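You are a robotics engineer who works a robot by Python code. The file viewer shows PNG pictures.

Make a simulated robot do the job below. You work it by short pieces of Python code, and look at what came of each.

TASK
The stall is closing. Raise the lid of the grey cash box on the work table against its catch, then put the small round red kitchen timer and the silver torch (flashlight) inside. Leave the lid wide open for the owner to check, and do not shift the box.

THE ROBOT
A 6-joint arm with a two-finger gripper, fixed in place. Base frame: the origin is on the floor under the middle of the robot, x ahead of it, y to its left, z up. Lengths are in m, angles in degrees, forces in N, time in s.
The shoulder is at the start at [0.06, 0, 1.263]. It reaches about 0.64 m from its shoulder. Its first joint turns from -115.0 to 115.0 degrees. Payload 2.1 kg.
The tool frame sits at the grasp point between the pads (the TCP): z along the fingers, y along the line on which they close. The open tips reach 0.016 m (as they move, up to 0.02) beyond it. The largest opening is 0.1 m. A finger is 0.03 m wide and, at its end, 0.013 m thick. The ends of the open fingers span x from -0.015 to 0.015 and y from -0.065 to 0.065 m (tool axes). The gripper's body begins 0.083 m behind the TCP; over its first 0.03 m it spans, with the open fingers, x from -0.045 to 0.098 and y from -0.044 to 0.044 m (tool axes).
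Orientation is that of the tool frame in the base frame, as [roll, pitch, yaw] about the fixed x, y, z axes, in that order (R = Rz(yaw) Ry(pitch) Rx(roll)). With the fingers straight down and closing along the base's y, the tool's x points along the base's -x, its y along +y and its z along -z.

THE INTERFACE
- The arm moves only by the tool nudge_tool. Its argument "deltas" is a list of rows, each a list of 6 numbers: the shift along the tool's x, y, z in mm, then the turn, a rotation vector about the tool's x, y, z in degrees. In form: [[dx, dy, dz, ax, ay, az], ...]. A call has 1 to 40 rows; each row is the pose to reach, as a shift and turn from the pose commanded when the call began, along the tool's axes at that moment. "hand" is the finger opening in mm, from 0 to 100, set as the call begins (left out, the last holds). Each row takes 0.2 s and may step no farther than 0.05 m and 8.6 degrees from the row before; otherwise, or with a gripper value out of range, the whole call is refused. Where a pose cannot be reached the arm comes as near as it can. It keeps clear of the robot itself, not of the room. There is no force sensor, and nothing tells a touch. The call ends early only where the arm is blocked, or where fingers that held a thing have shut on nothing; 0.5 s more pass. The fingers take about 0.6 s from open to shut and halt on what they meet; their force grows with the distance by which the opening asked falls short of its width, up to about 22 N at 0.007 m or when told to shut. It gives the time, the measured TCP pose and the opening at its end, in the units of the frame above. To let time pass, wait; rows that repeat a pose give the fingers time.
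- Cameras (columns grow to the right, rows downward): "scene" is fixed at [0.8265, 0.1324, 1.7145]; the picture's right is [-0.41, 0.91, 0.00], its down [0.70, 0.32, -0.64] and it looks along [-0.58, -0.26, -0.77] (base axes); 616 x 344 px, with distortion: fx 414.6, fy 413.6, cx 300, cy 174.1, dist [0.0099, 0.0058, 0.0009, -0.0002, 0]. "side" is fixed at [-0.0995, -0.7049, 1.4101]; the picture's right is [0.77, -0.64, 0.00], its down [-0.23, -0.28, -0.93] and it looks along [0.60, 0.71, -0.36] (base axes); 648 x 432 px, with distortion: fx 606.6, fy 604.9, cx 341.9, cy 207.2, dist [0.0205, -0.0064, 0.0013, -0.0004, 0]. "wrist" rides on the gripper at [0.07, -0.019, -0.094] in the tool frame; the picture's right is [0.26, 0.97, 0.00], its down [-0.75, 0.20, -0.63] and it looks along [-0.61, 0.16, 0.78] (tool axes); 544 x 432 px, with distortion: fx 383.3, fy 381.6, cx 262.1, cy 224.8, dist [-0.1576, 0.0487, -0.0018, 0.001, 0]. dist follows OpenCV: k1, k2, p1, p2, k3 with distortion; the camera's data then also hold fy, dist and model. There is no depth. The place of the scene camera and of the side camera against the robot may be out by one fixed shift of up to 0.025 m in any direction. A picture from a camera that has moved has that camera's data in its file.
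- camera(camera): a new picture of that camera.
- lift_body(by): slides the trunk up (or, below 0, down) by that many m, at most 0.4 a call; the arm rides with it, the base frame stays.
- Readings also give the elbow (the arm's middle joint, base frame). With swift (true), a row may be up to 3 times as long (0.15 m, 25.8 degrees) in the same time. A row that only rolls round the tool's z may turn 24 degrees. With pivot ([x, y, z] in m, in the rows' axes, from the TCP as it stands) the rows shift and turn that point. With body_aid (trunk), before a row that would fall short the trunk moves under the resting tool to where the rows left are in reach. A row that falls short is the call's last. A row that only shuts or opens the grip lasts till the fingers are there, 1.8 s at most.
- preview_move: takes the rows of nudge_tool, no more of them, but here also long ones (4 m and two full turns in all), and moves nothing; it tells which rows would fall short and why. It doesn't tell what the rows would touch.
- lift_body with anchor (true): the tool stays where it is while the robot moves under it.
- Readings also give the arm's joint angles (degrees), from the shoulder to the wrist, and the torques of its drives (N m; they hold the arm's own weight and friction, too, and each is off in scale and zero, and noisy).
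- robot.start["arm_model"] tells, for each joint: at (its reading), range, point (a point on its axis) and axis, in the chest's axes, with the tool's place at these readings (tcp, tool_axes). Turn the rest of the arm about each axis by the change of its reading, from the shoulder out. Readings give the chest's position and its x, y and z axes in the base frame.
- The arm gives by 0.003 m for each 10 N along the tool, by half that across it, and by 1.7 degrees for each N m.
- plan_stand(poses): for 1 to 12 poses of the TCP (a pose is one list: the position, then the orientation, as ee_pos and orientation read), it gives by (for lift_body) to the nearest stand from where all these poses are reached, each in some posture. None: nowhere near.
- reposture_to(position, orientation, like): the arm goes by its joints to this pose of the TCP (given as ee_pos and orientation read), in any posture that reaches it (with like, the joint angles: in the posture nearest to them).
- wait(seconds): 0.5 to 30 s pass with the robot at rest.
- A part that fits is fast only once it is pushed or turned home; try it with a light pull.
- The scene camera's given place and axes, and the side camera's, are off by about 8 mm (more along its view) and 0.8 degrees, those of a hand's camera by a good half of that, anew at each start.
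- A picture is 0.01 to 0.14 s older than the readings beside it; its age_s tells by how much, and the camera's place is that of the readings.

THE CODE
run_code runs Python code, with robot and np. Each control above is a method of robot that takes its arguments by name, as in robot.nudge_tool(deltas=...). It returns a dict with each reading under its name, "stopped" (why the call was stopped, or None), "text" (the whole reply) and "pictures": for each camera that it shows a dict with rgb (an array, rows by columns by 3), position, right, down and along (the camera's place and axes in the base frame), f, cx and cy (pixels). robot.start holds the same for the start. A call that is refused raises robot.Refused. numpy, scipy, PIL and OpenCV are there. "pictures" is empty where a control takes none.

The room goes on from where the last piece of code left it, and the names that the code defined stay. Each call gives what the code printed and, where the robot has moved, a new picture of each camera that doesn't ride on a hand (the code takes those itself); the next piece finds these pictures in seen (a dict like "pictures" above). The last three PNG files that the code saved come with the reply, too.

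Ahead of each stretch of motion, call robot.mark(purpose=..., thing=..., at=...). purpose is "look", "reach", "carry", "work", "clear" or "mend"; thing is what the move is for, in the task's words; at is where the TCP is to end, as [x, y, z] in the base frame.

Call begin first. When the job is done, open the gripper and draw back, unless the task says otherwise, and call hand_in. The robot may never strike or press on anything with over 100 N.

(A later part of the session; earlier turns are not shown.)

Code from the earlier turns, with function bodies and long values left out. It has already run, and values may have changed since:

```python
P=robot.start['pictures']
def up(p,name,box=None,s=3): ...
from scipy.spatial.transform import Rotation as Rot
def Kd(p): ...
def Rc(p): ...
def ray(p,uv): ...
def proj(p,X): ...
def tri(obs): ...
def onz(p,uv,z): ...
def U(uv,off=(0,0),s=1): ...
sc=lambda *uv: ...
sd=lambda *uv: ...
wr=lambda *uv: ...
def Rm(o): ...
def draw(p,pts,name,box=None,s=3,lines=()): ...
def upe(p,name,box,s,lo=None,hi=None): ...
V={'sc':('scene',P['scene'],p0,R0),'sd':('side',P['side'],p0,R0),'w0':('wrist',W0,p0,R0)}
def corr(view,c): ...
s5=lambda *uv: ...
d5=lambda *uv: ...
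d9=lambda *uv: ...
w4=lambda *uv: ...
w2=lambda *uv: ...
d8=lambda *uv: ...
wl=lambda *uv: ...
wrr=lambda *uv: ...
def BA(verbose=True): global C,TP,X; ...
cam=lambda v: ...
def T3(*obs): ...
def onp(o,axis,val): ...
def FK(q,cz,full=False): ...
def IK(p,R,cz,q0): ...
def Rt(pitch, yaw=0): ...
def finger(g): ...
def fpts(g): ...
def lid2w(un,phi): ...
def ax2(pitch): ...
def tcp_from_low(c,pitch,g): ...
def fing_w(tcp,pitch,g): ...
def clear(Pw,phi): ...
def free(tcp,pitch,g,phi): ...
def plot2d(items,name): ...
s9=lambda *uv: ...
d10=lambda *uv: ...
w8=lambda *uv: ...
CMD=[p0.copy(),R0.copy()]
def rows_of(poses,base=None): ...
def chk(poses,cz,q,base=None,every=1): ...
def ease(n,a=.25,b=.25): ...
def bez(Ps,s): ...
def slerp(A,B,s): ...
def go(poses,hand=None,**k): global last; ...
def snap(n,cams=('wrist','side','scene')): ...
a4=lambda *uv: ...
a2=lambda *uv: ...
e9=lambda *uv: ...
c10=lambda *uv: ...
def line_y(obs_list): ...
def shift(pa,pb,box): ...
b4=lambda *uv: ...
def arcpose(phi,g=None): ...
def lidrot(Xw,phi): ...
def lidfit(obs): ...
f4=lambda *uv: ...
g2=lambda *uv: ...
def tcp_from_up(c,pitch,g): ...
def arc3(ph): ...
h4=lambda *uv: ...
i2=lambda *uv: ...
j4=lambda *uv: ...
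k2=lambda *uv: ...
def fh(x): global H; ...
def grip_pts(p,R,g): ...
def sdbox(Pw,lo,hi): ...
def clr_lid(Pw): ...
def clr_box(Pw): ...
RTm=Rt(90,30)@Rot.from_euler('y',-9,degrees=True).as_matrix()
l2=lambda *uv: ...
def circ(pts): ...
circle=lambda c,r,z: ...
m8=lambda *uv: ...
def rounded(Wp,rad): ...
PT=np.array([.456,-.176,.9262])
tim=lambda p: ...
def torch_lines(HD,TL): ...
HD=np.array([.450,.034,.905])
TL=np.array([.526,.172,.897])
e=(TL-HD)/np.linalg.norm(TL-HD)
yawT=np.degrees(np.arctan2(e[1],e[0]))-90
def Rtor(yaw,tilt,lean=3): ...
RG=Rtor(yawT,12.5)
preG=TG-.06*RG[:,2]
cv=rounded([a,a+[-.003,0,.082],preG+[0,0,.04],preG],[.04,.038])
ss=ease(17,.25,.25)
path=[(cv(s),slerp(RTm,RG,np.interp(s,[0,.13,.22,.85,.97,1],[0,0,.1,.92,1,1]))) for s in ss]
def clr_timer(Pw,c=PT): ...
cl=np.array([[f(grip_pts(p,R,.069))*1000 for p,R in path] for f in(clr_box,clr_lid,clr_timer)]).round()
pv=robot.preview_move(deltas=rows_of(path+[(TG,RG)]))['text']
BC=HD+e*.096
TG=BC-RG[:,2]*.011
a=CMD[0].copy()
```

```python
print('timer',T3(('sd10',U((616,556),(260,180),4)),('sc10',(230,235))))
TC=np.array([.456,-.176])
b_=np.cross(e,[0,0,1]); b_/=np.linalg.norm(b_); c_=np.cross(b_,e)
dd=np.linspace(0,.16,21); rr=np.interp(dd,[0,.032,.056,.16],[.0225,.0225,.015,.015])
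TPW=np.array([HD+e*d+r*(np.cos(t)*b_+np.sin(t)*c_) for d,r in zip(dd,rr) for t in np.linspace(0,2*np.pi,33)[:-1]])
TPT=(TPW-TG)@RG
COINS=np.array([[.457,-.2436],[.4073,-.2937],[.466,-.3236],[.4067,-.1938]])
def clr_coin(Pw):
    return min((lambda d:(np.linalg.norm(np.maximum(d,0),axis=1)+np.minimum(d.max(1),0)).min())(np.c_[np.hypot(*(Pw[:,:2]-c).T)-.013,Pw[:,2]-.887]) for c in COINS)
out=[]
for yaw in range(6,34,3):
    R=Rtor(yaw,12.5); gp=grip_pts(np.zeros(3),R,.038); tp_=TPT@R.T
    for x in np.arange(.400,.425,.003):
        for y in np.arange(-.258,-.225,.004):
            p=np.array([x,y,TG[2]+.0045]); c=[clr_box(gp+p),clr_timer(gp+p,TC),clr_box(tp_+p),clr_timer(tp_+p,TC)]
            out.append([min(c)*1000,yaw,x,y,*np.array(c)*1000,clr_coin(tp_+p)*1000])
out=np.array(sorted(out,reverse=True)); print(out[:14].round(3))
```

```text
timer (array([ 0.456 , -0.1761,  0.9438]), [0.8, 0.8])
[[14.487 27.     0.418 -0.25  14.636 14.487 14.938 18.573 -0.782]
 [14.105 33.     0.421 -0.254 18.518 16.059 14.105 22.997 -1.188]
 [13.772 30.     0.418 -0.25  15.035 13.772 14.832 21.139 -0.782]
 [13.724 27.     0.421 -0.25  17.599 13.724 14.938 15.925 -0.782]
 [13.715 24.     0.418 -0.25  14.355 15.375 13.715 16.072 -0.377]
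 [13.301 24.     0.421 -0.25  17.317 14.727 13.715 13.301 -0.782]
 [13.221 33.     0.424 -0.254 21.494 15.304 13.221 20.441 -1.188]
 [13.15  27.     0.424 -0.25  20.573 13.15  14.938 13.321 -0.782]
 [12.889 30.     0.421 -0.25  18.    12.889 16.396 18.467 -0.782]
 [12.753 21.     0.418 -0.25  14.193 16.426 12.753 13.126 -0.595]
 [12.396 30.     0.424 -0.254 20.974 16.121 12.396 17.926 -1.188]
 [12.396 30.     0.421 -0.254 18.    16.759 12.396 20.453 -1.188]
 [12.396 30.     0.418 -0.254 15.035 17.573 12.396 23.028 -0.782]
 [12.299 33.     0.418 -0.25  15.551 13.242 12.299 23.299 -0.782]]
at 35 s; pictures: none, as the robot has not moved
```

```python
RP=Rtor(19,14.5); PP=np.array([.413,-.247,TG[2]+.0045])
cv=rounded([TG,TG+[-.012,0,.095],PP+[-.004,0,.09],PP],[.055,.04])
ss=ease(24,.2,.3)
full=lambda s:(cv(s),slerp(RG,RP,np.interp(s,[0,.05,.12,.75,.86,1],[0,0,.06,.94,1,1])))
s_end=[s for s in np.linspace(.8,1,200) if cv(s)[2]>PP[2]+.055][-1]
path=[full(s*s_end) for s in ss]; rest=[full(s) for s in np.linspace(s_end,1,6)[1:]]
cl=np.array([[clr_box(grip_pts(p,R,.038)),clr_lid(grip_pts(p,R,.038)),clr_timer(grip_pts(p,R,.038),TC),clr_box(TPT@R.T+p),clr_lid(TPT@R.T+p),clr_timer(TPT@R.T+p,TC)] for p,R in path+rest]).T*1000
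print(cl.round().astype(int), clr_coin(TPT@RP.T+PP),clr_coin(grip_pts(PP,RP,.038)),grip_pts(PP,RP,.038)[:,2].min())
chk(path+rest,1.203,last['joint angles'],every=2)
pv=robot.preview_move(deltas=rows_of(path+rest))['text']; print(pv)
if 'every row' in pv and cl.min()>=6:
    robot.mark(purpose='carry',thing='silver torch',at=list(map(float,PP)))
    go(path)
    snap(12)
    def held_lines(n):
        pa,pb=V['w11'][1],V[n][1]; f=lambda x:pb['position']+Rc(pb).T@(Rc(pa)@(x-pa['position'])); return f(HD),f(TL)
    print(held_lines('w12'))
    draw(cam('w12'),[],'a.png',None,2,torch_lines(*held_lines('w12')))
    draw(cam('sd12'),[],'b.png',(320,230,580,432),5,torch_lines(*held_lines('w12')))
```

```text
[[190 194 201 209 206 195 176 155 135 115  94  73  55  45  45  46  55  56
   53  48  39  31  26  23  19  16  14  11   8]
 [183 184 185 186 183 170 151 133 116 102  90  75  64  60  64  72  82  95
  104 106 106 104 102 101  98  96  95  95  97]
 [212 215 220 228 233 221 201 179 157 135 113  92  71  52  39  34  35  42
   44  41  34  28  23  21  17  16  16  16  15]
 [142 142 142 142 138 125 105  83  64  49  43  42  42  47  46  45  43  43
   48  49  40  30  24  22  17  16  15  15  15]
 [153 152 152 152 147 133 114  96  80  69  65  64  66  74  81  88  89  89
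   91  84  77  73  71  70  67  65  65  65  67]
 [168 168 168 167 161 146 124 101  78  56  38  29  28  27  27  28  32  32
   33  32  27  22  19  18  16  16  15  15  14]] -0.00010271943625150826 0.01427826958034299 0.8880063463070504
0 [0.493 0.119 0.916] step 5 0.0 [-19.  80.  42. -10.  48. 144.] 0.0
2 [0.49  0.119 0.941] step 15 0.3 [-19.  73.  49. -10.  48. 144.] 0.0
4 [0.483 0.111 0.984] step 24 2.5 [-18.  62.  60.  -9.  47. 138.] 0.0
6 [0.472 0.071 1.006] step 24 3.1 [-12.  51.  75.  -6.  41. 124.] 0.0
8 [0.463 0.023 1.006] step 24 3.1 [ -4.  47.  84.  -1.  35. 107.] 0.0
10 [ 0.453 -0.025  1.006] step 24 3.1 [ 5. 45. 89.  6. 33. 87.] 0.0
12 [ 0.444 -0.073  1.006] step 24 3.1 [14. 45. 89. 12. 34. 67.] 0.0
14 [ 0.434 -0.121  1.006] step 24 3.1 [23. 47. 85. 16. 39. 49.] 0.0
16 [ 0.425 -0.169  1.005] step 24 3.1 [31. 51. 76. 17. 46. 35.] 0.0
18 [ 0.416 -0.213  1.005] step 21 1.1 [38. 57. 63. 17. 54. 26.] 0.0
20 [ 0.411 -0.24   0.992] step 14 0.7 [42. 65. 52. 16. 59. 22.] 0.0
22 [ 0.41  -0.246  0.975] step 7 0.0 [42. 69. 48. 16. 59. 21.] 0.0
24 [ 0.411 -0.247  0.959] step 11 0.0 [42. 72. 47. 17. 58. 21.] 0.0
26 [ 0.412 -0.247  0.937] step 11 0.0 [42. 77. 43. 17. 57. 20.] 0.0
28 [ 0.413 -0.247  0.915] step 11 0.0 [42. 82. 38. 17. 56. 20.] 0.0
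every row is in reach
t: 40.1
ee_pos: [0.4105, -0.2466, 0.9702]
orientation: [165.3, -3.0, 109.2]
gripper_width: 0.0287
joint angles: [42.4, 69.4, 0.0, 48.5, 16.8, 58.5, 20.5]
joint torques: [-0.17, -9.89, 0.02, -3.35, 0.19, -0.06, -0.02]
elbow: [0.2164, -0.1424, 1.2512]
joints allow a turn about the tool's z of: [150.0, -190.0]
trunk travel left (down, up): [-0.838, 0.152]
chest position: [0.0011, 0.0002, 1.2032]
chest axes: [[1.0, 0.0, -0.0003], [0.0, 1.0, 0.0002], [0.0003, -0.0002, 1.0]]
stopped None err mm [-0.1  0.2 -0.3] deg [ 0.07 -0.19  0.19]
(array([ 0.4437, -0.3365,  0.9652]), array([ 0.3925, -0.1875,  0.957 ]))
at 40 s; pictures: scene, side, a.png, b.png
```

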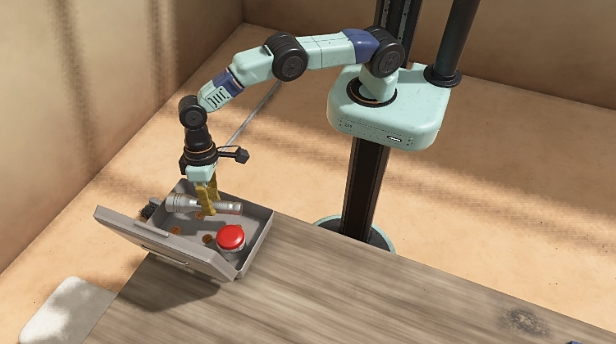

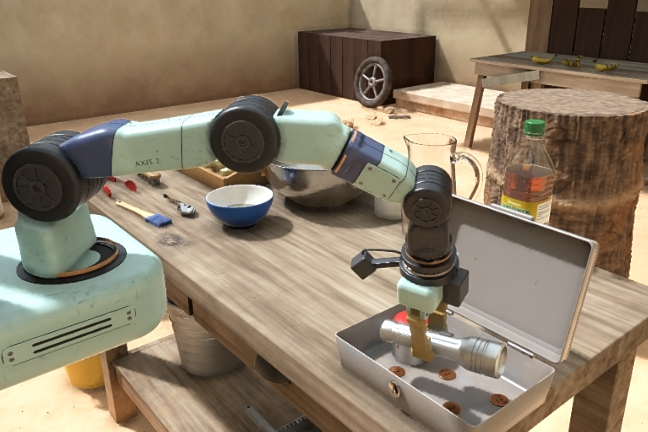

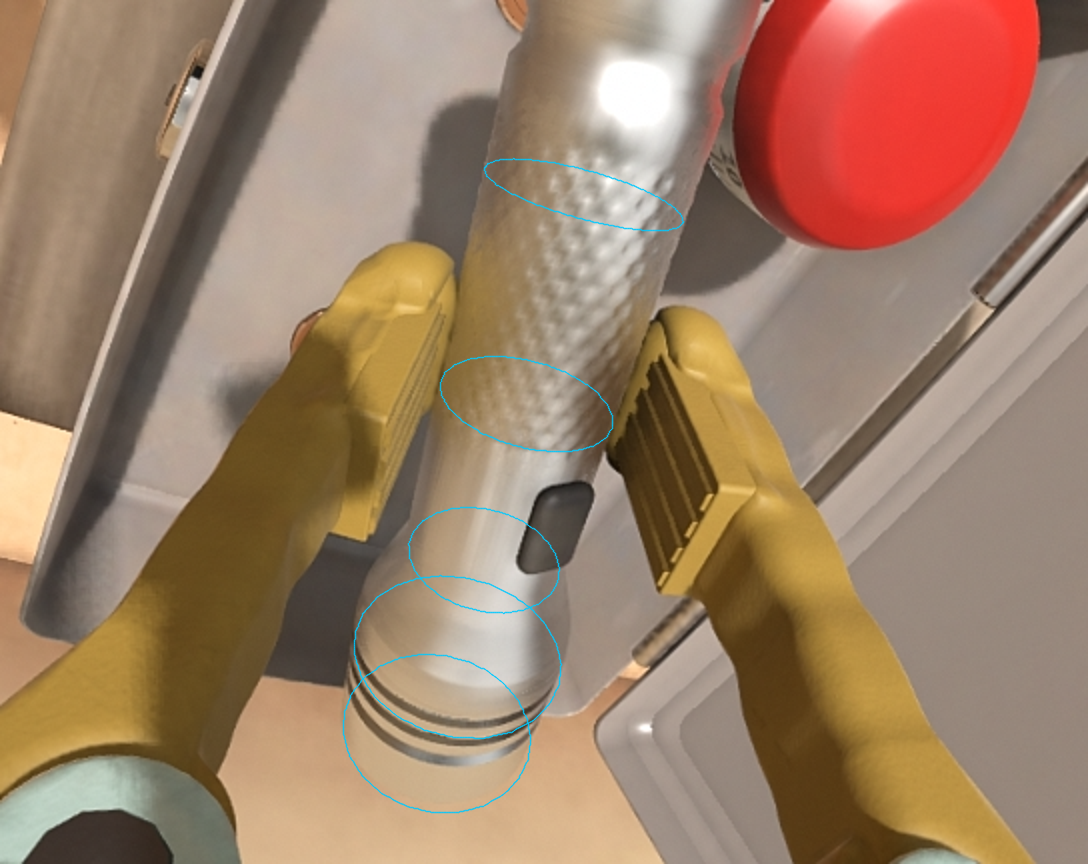

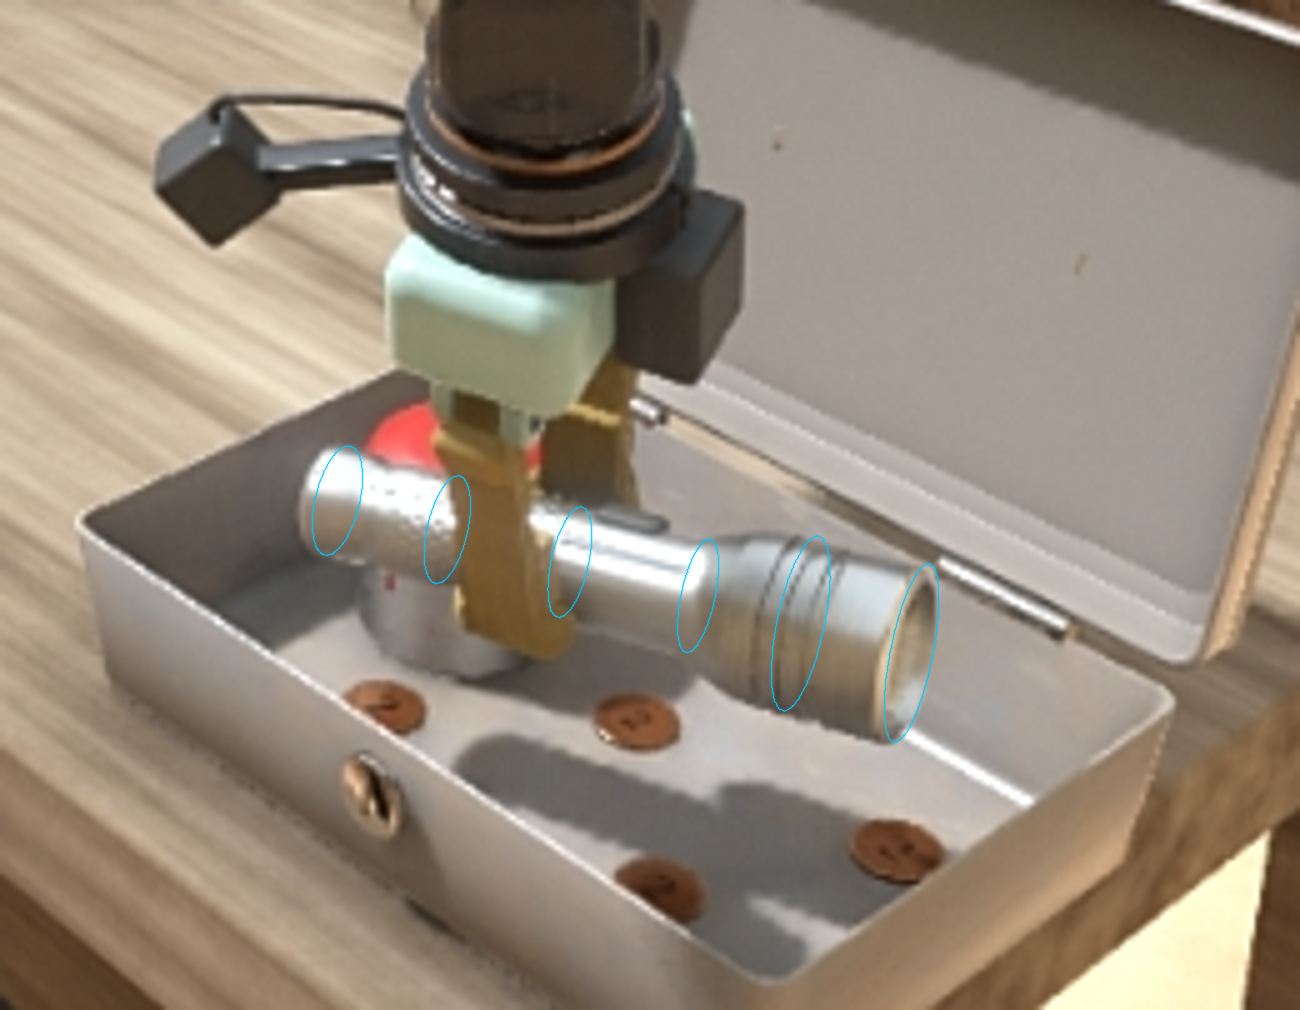

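```python
a=CMD[0].copy(); PP2=PP-[0,0,.0003]
go([(a+(PP2-a)*s,RP) for s in ease(8,.25,.6)])
snap(13)
draw(cam('w13'),[],'a.png',None,2,torch_lines(*held_lines('w13')))
up(V['sd13'][1],'b.png',(320,230,580,432),5)
print(held_lines('w13'),shift(V['w12'][1],V['w13'][1],(252,236,300,292)))
```

```text
t: 42.0
ee_pos: [0.4121, -0.2476, 0.9154]
orientation: [165.3, -3.1, 109.1]
gripper_width: 0.0287
joint angles: [42.2, 82.0, 0.0, 38.2, 17.2, 56.5, 19.9]
joint torques: [0.4, -10.21, 0.04, -2.74, 0.17, -0.3, -0.09]
elbow: [0.2227, -0.1459, 1.2037]
joints allow a turn about the tool's z of: [150.0, -190.0]
trunk travel left (down, up): [-0.838, 0.152]
chest position: [0.0008, 0.0005, 1.2033]
chest axes: [[1.0, 0.0, 0.0], [0.0, 1.0, 0.0], [0.0, 0.0, 1.0]]
stopped None err mm [-0.9 -0.6  0.3] deg [ 0.16 -0.16  0.09]
(array([ 0.4463, -0.3357,  0.91  ]), array([ 0.3951, -0.1867,  0.902 ])) (array([-0.47,  0.04], dtype=float32), 0.941)
at 42 s; pictures: scene, side, a.png, b.png
```

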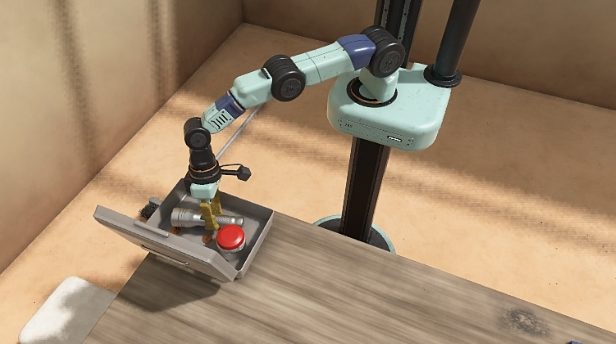

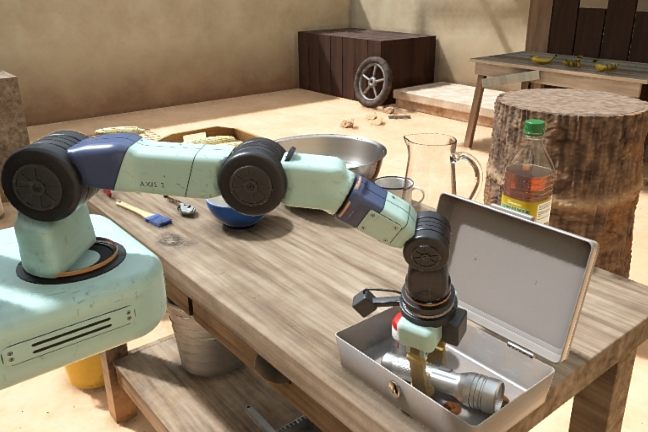

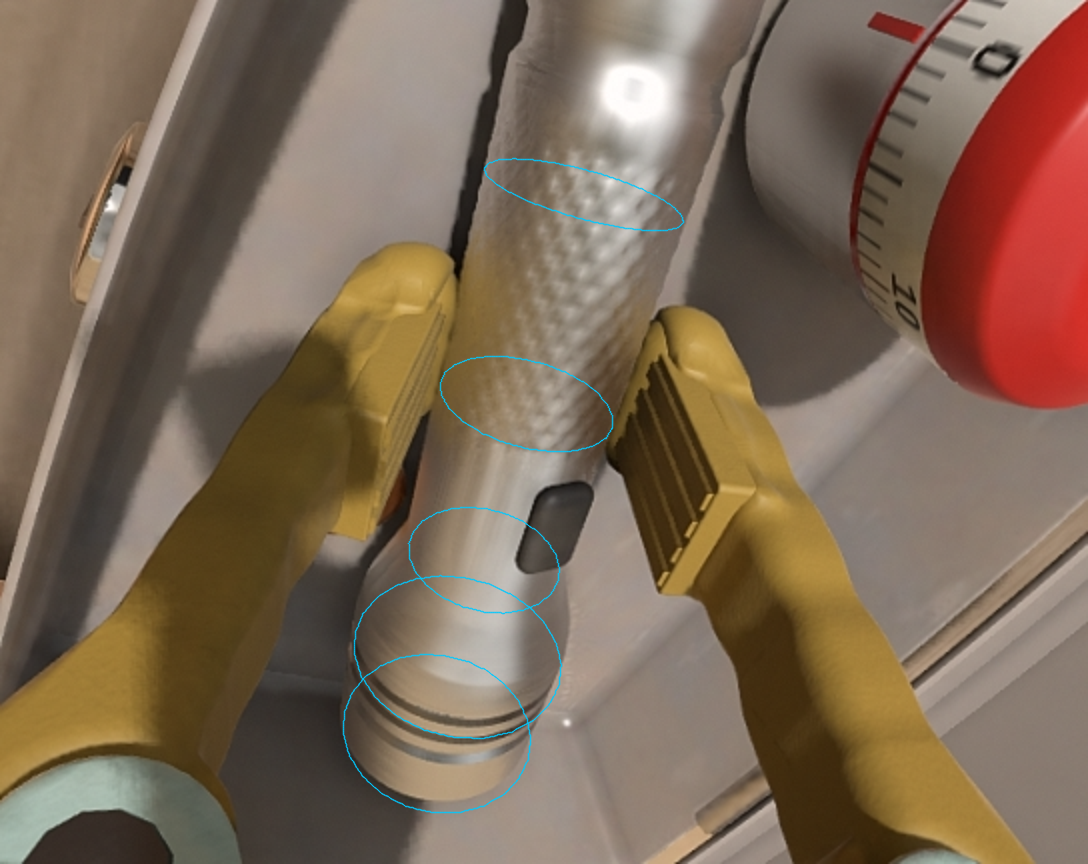

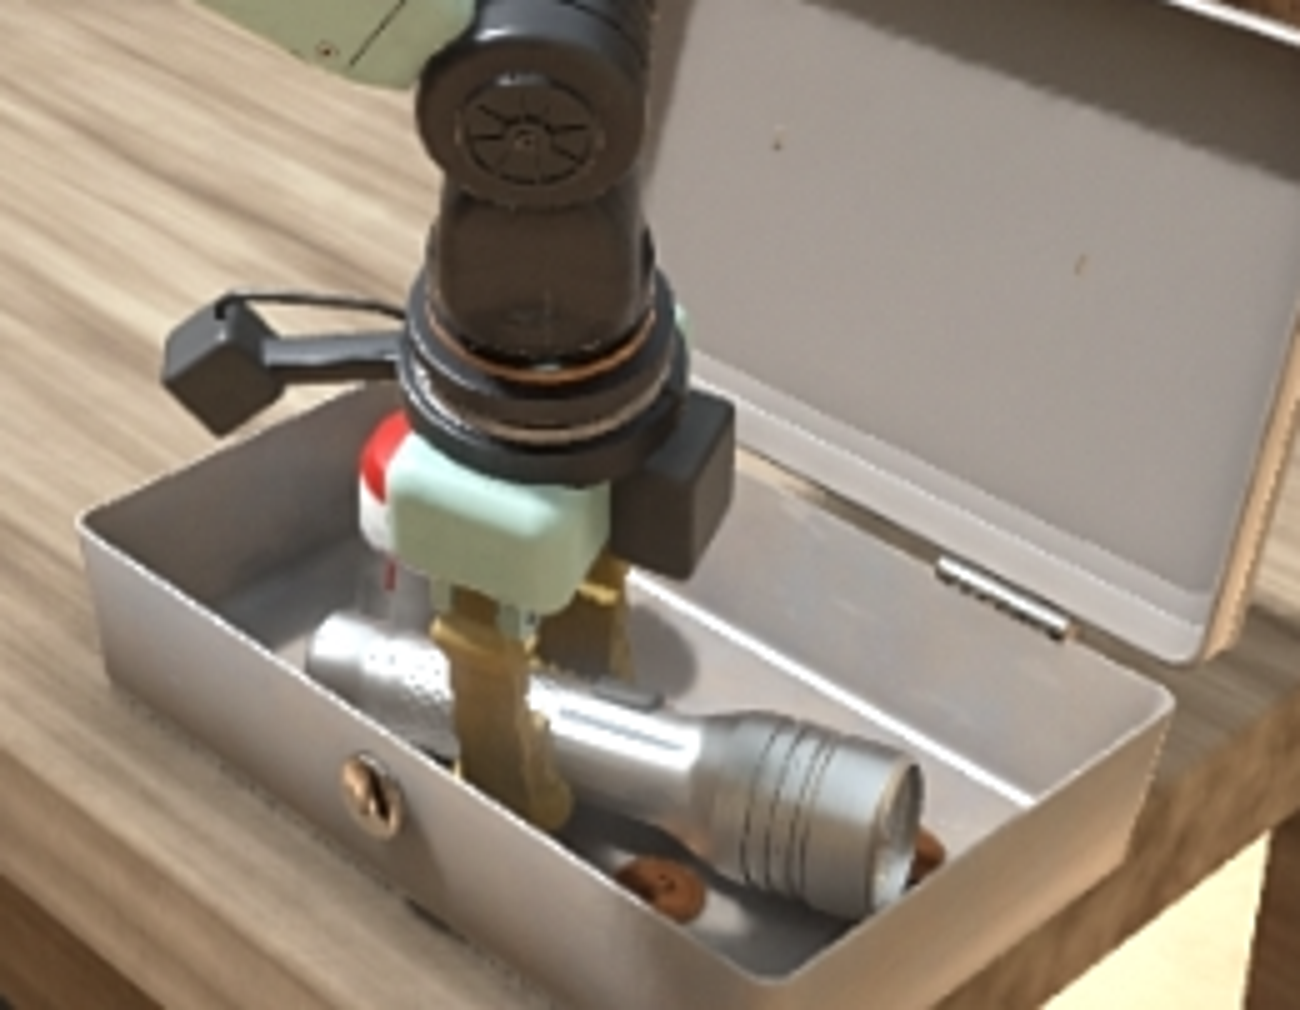

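```python
END=np.array([.33,-.23,1.12])
robot.mark(purpose='clear',thing='silver torch',at=list(map(float,END)))
go([(PP2,RP)],hand=40)
if last['gripper_width']<.038: go([(PP2,RP)],hand=40)
mid=PP2+[-.012,-.004,.075]
p1=[(PP2+(mid-PP2)*s,RP) for s in(.08,.28,.6,1)]
print([round(clr_box(grip_pts(p,R,.04))*1000) for p,R in p1])
go(p1)
go([(bez([mid,mid+[-.01,0,.06],END],s),RP) for s in(.2,.42,.64,.82,.94,1)],hand=100)
snap(14)
up(V['w14'][1],'a.png',None,2)
up(V['sd14'][1],'b.png',(300,170,630,432),4)
up(V['sc14'][1],'c.png',(80,155,300,295),6)
print('lid corner shift',shift(V['sd6'][1],V['sd14'][1],(575,228,610,265)),'box corner vs start',shift(P['side'],V['sd14'][1],(535,385,560,415)),shift(P['side'],V['sd14'][1],(385,378,403,402)))
```

```text
t: 43.5
ee_pos: [0.4134, -0.247, 0.9136]
orientation: [165.2, -2.9, 109.0]
gripper_width: 0.0397
joint angles: [42.2, 82.1, 0.0, 38.2, 17.2, 56.3, 19.9]
joint torques: [0.08, -9.72, 0.0, -2.75, 0.18, -0.03, -0.06]
elbow: [0.2227, -0.1459, 1.2037]
joints allow a turn about the tool's z of: [150.0, -190.0]
trunk travel left (down, up): [-0.838, 0.152]
chest position: [0.0008, 0.0005, 1.2032]
chest axes: [[1.0, 0.0, -0.0001], [0.0, 1.0, 0.0], [0.0001, 0.0, 1.0]]
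stopped None err mm [ 0.4  0.  -1.5] deg [ 0.   -0.32 -0.02]
[9, 10, 13, 32]
t: 44.8
ee_pos: [0.4019, -0.2527, 0.99]
orientation: [165.2, -2.8, 109.1]
gripper_width: 0.0397
joint angles: [43.8, 65.8, 0.0, 50.3, 16.5, 60.6, 19.8]
joint torques: [0.41, -9.09, 0.03, -2.97, 0.15, 0.02, -0.04]
elbow: [0.2119, -0.1468, 1.2672]
joints allow a turn about the tool's z of: [150.0, -190.0]
trunk travel left (down, up): [-0.838, 0.152]
chest position: [0.0004, 0.0006, 1.2032]
chest axes: [[1.0, 0.0, 0.0003], [0.0, 1.0, -0.0001], [-0.0003, 0.0001, 1.0]]
stopped None err mm [ 0.9 -1.7 -0.1] deg [-0.09 -0.35  0.08]
t: 46.5
ee_pos: [0.3291, -0.2305, 1.12]
orientation: [165.3, -3.0, 109.1]
gripper_width: 0.1
joint angles: [49.6, 31.5, 0.0, 78.2, 16.0, 68.3, 16.0]
joint torques: [-0.43, -7.04, -0.05, -2.74, 0.14, 0.02, -0.01]
elbow: [0.1524, -0.105, 1.3717]
joints allow a turn about the tool's z of: [150.0, -180.0]
trunk travel left (down, up): [-0.838, 0.152]
chest position: [0.0006, 0.0007, 1.2032]
chest axes: [[1.0, 0.0, 0.0001], [0.0, 1.0, -0.0002], [-0.0001, 0.0002, 1.0]]
stopped None err mm [-0.9 -0.5  0. ] deg [ 0.07 -0.19  0.09]
lid corner shift (array([-0.  , -0.02], dtype=float32), 0.999) box corner vs start (array([-0.02,  0.05], dtype=float32), 0.971) None
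at 46 s; pictures: scene, side, a.png, b.png, c.png
```

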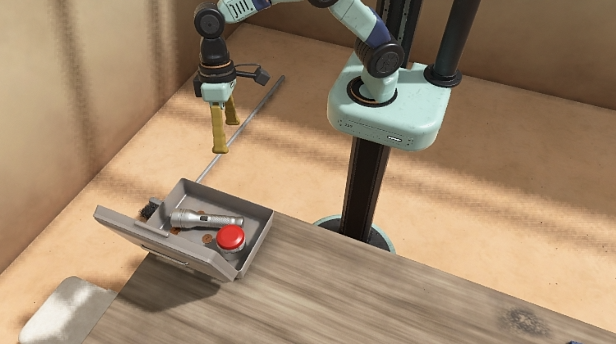

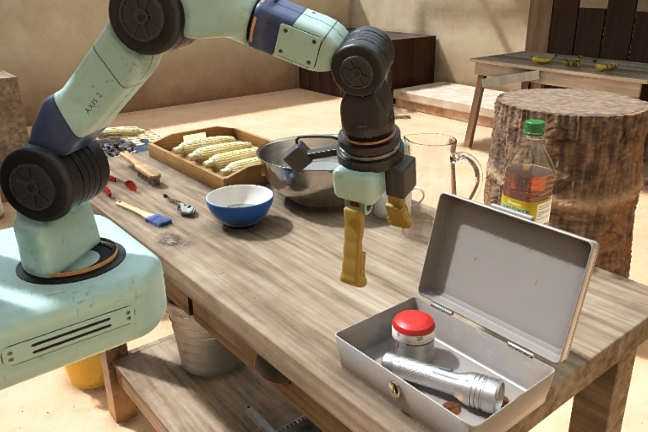

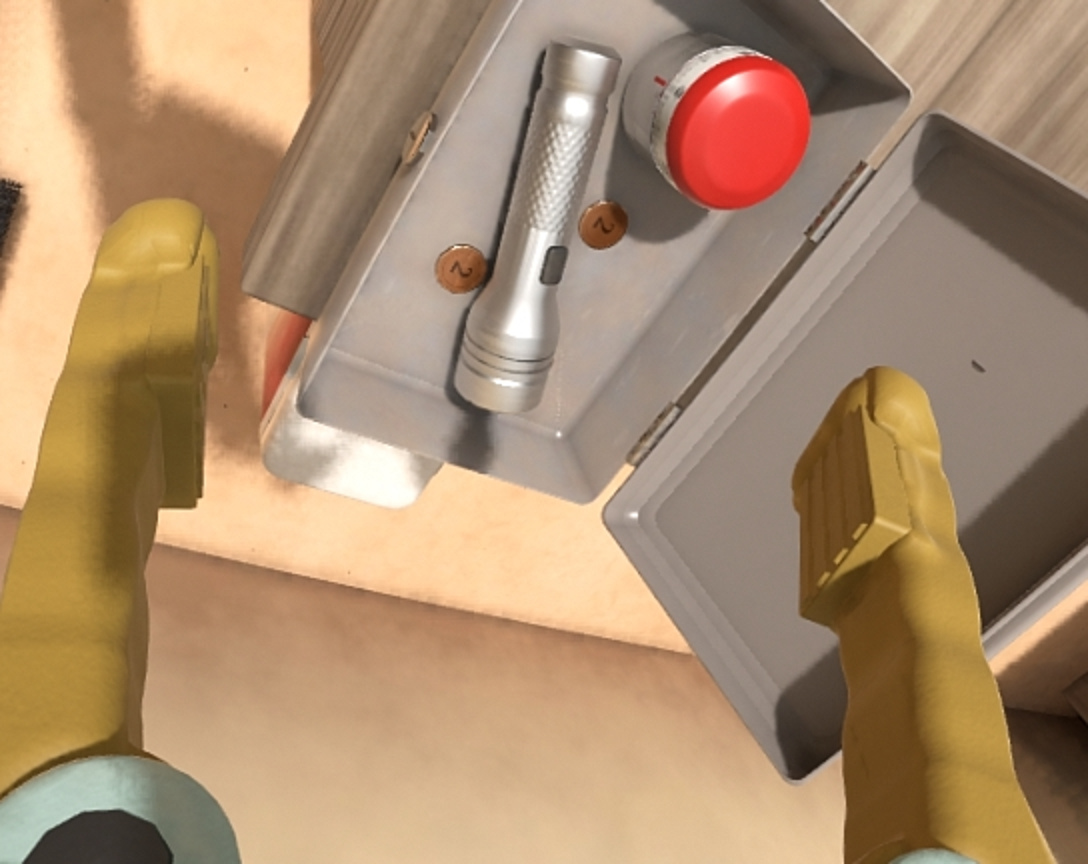

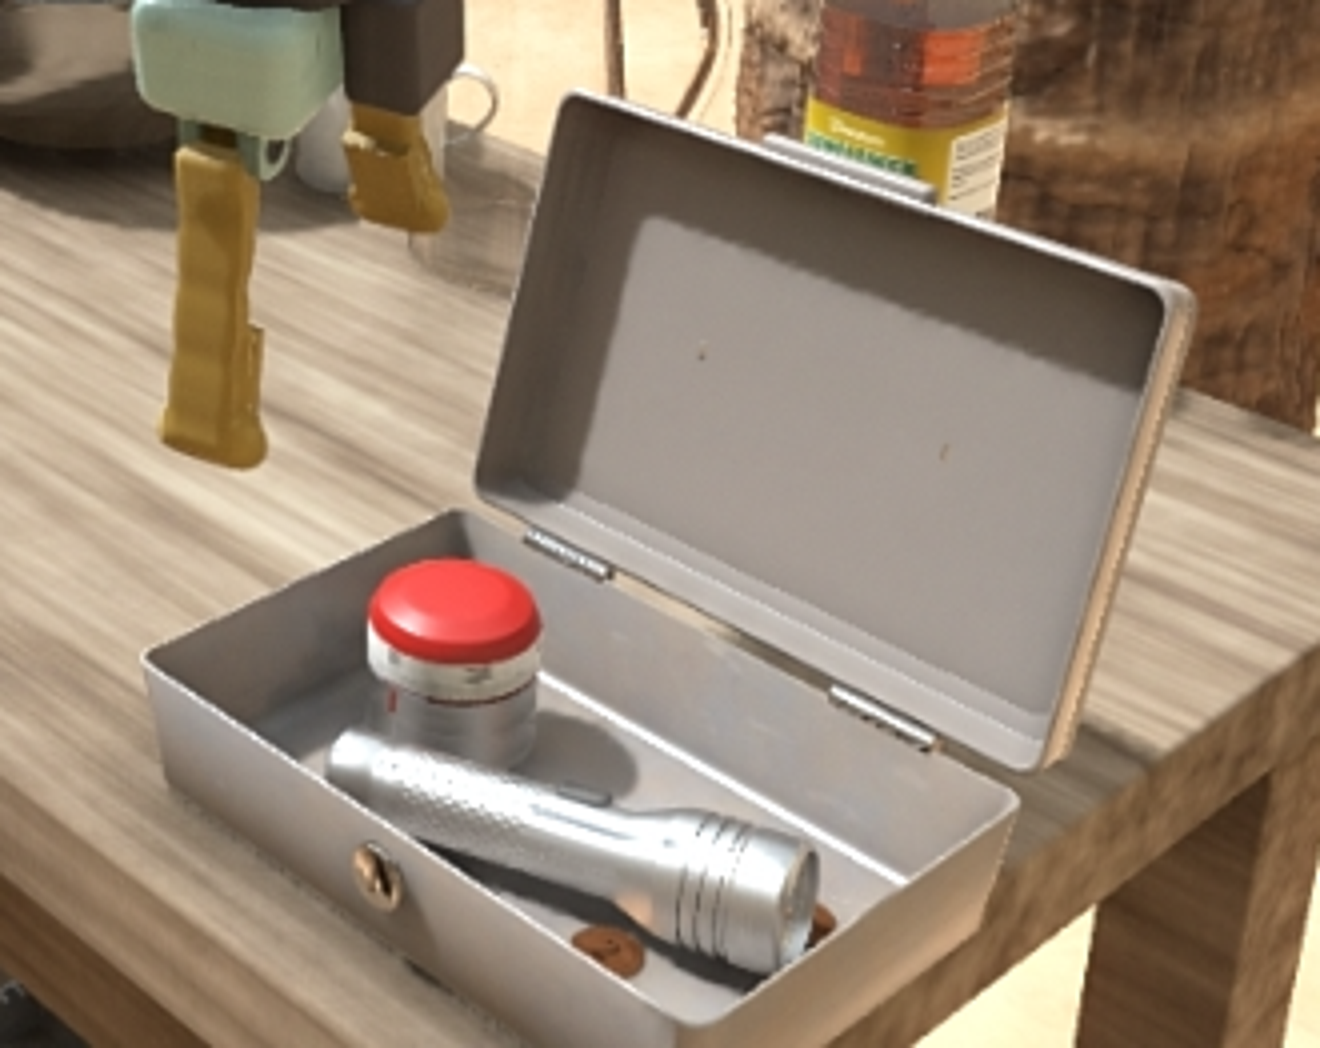

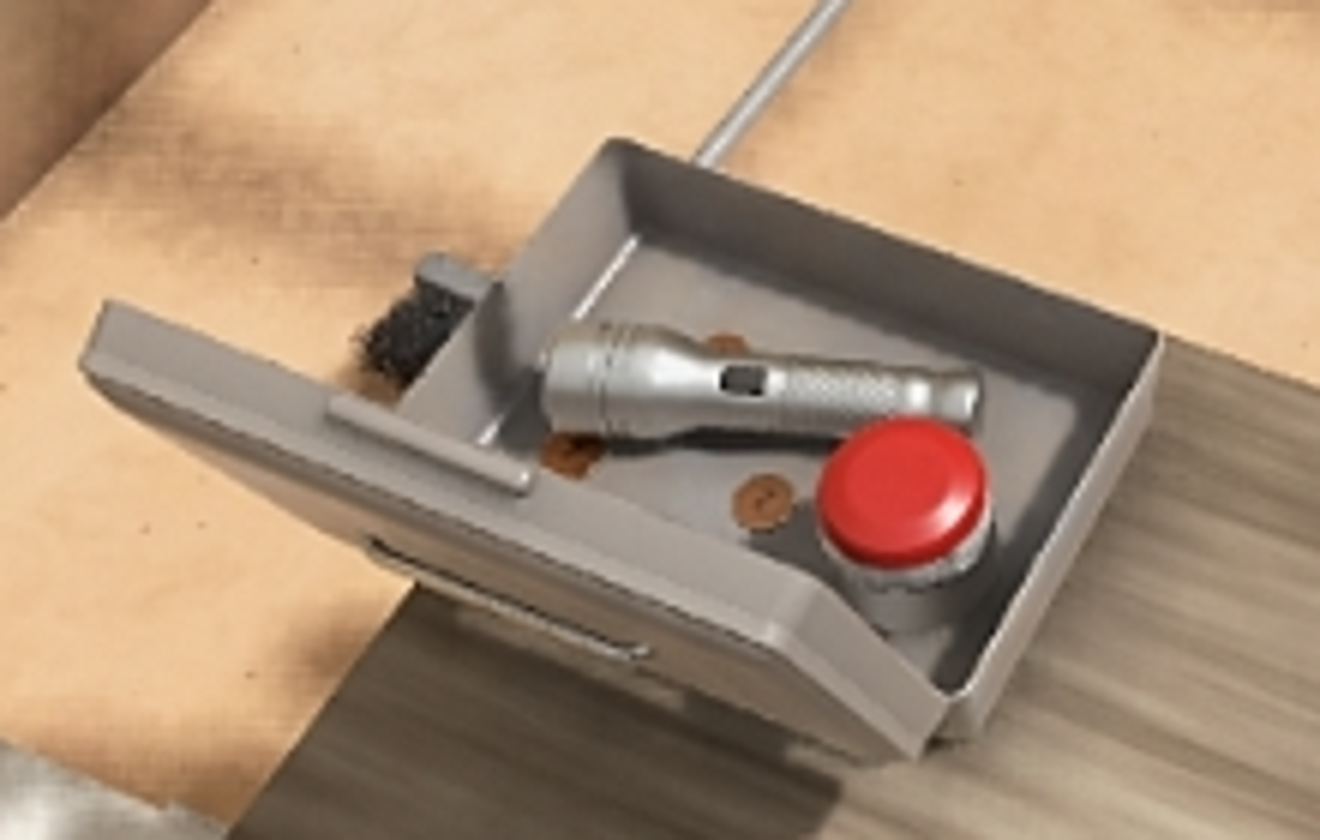

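Request:
hand_in()

```text
Handed in.
```

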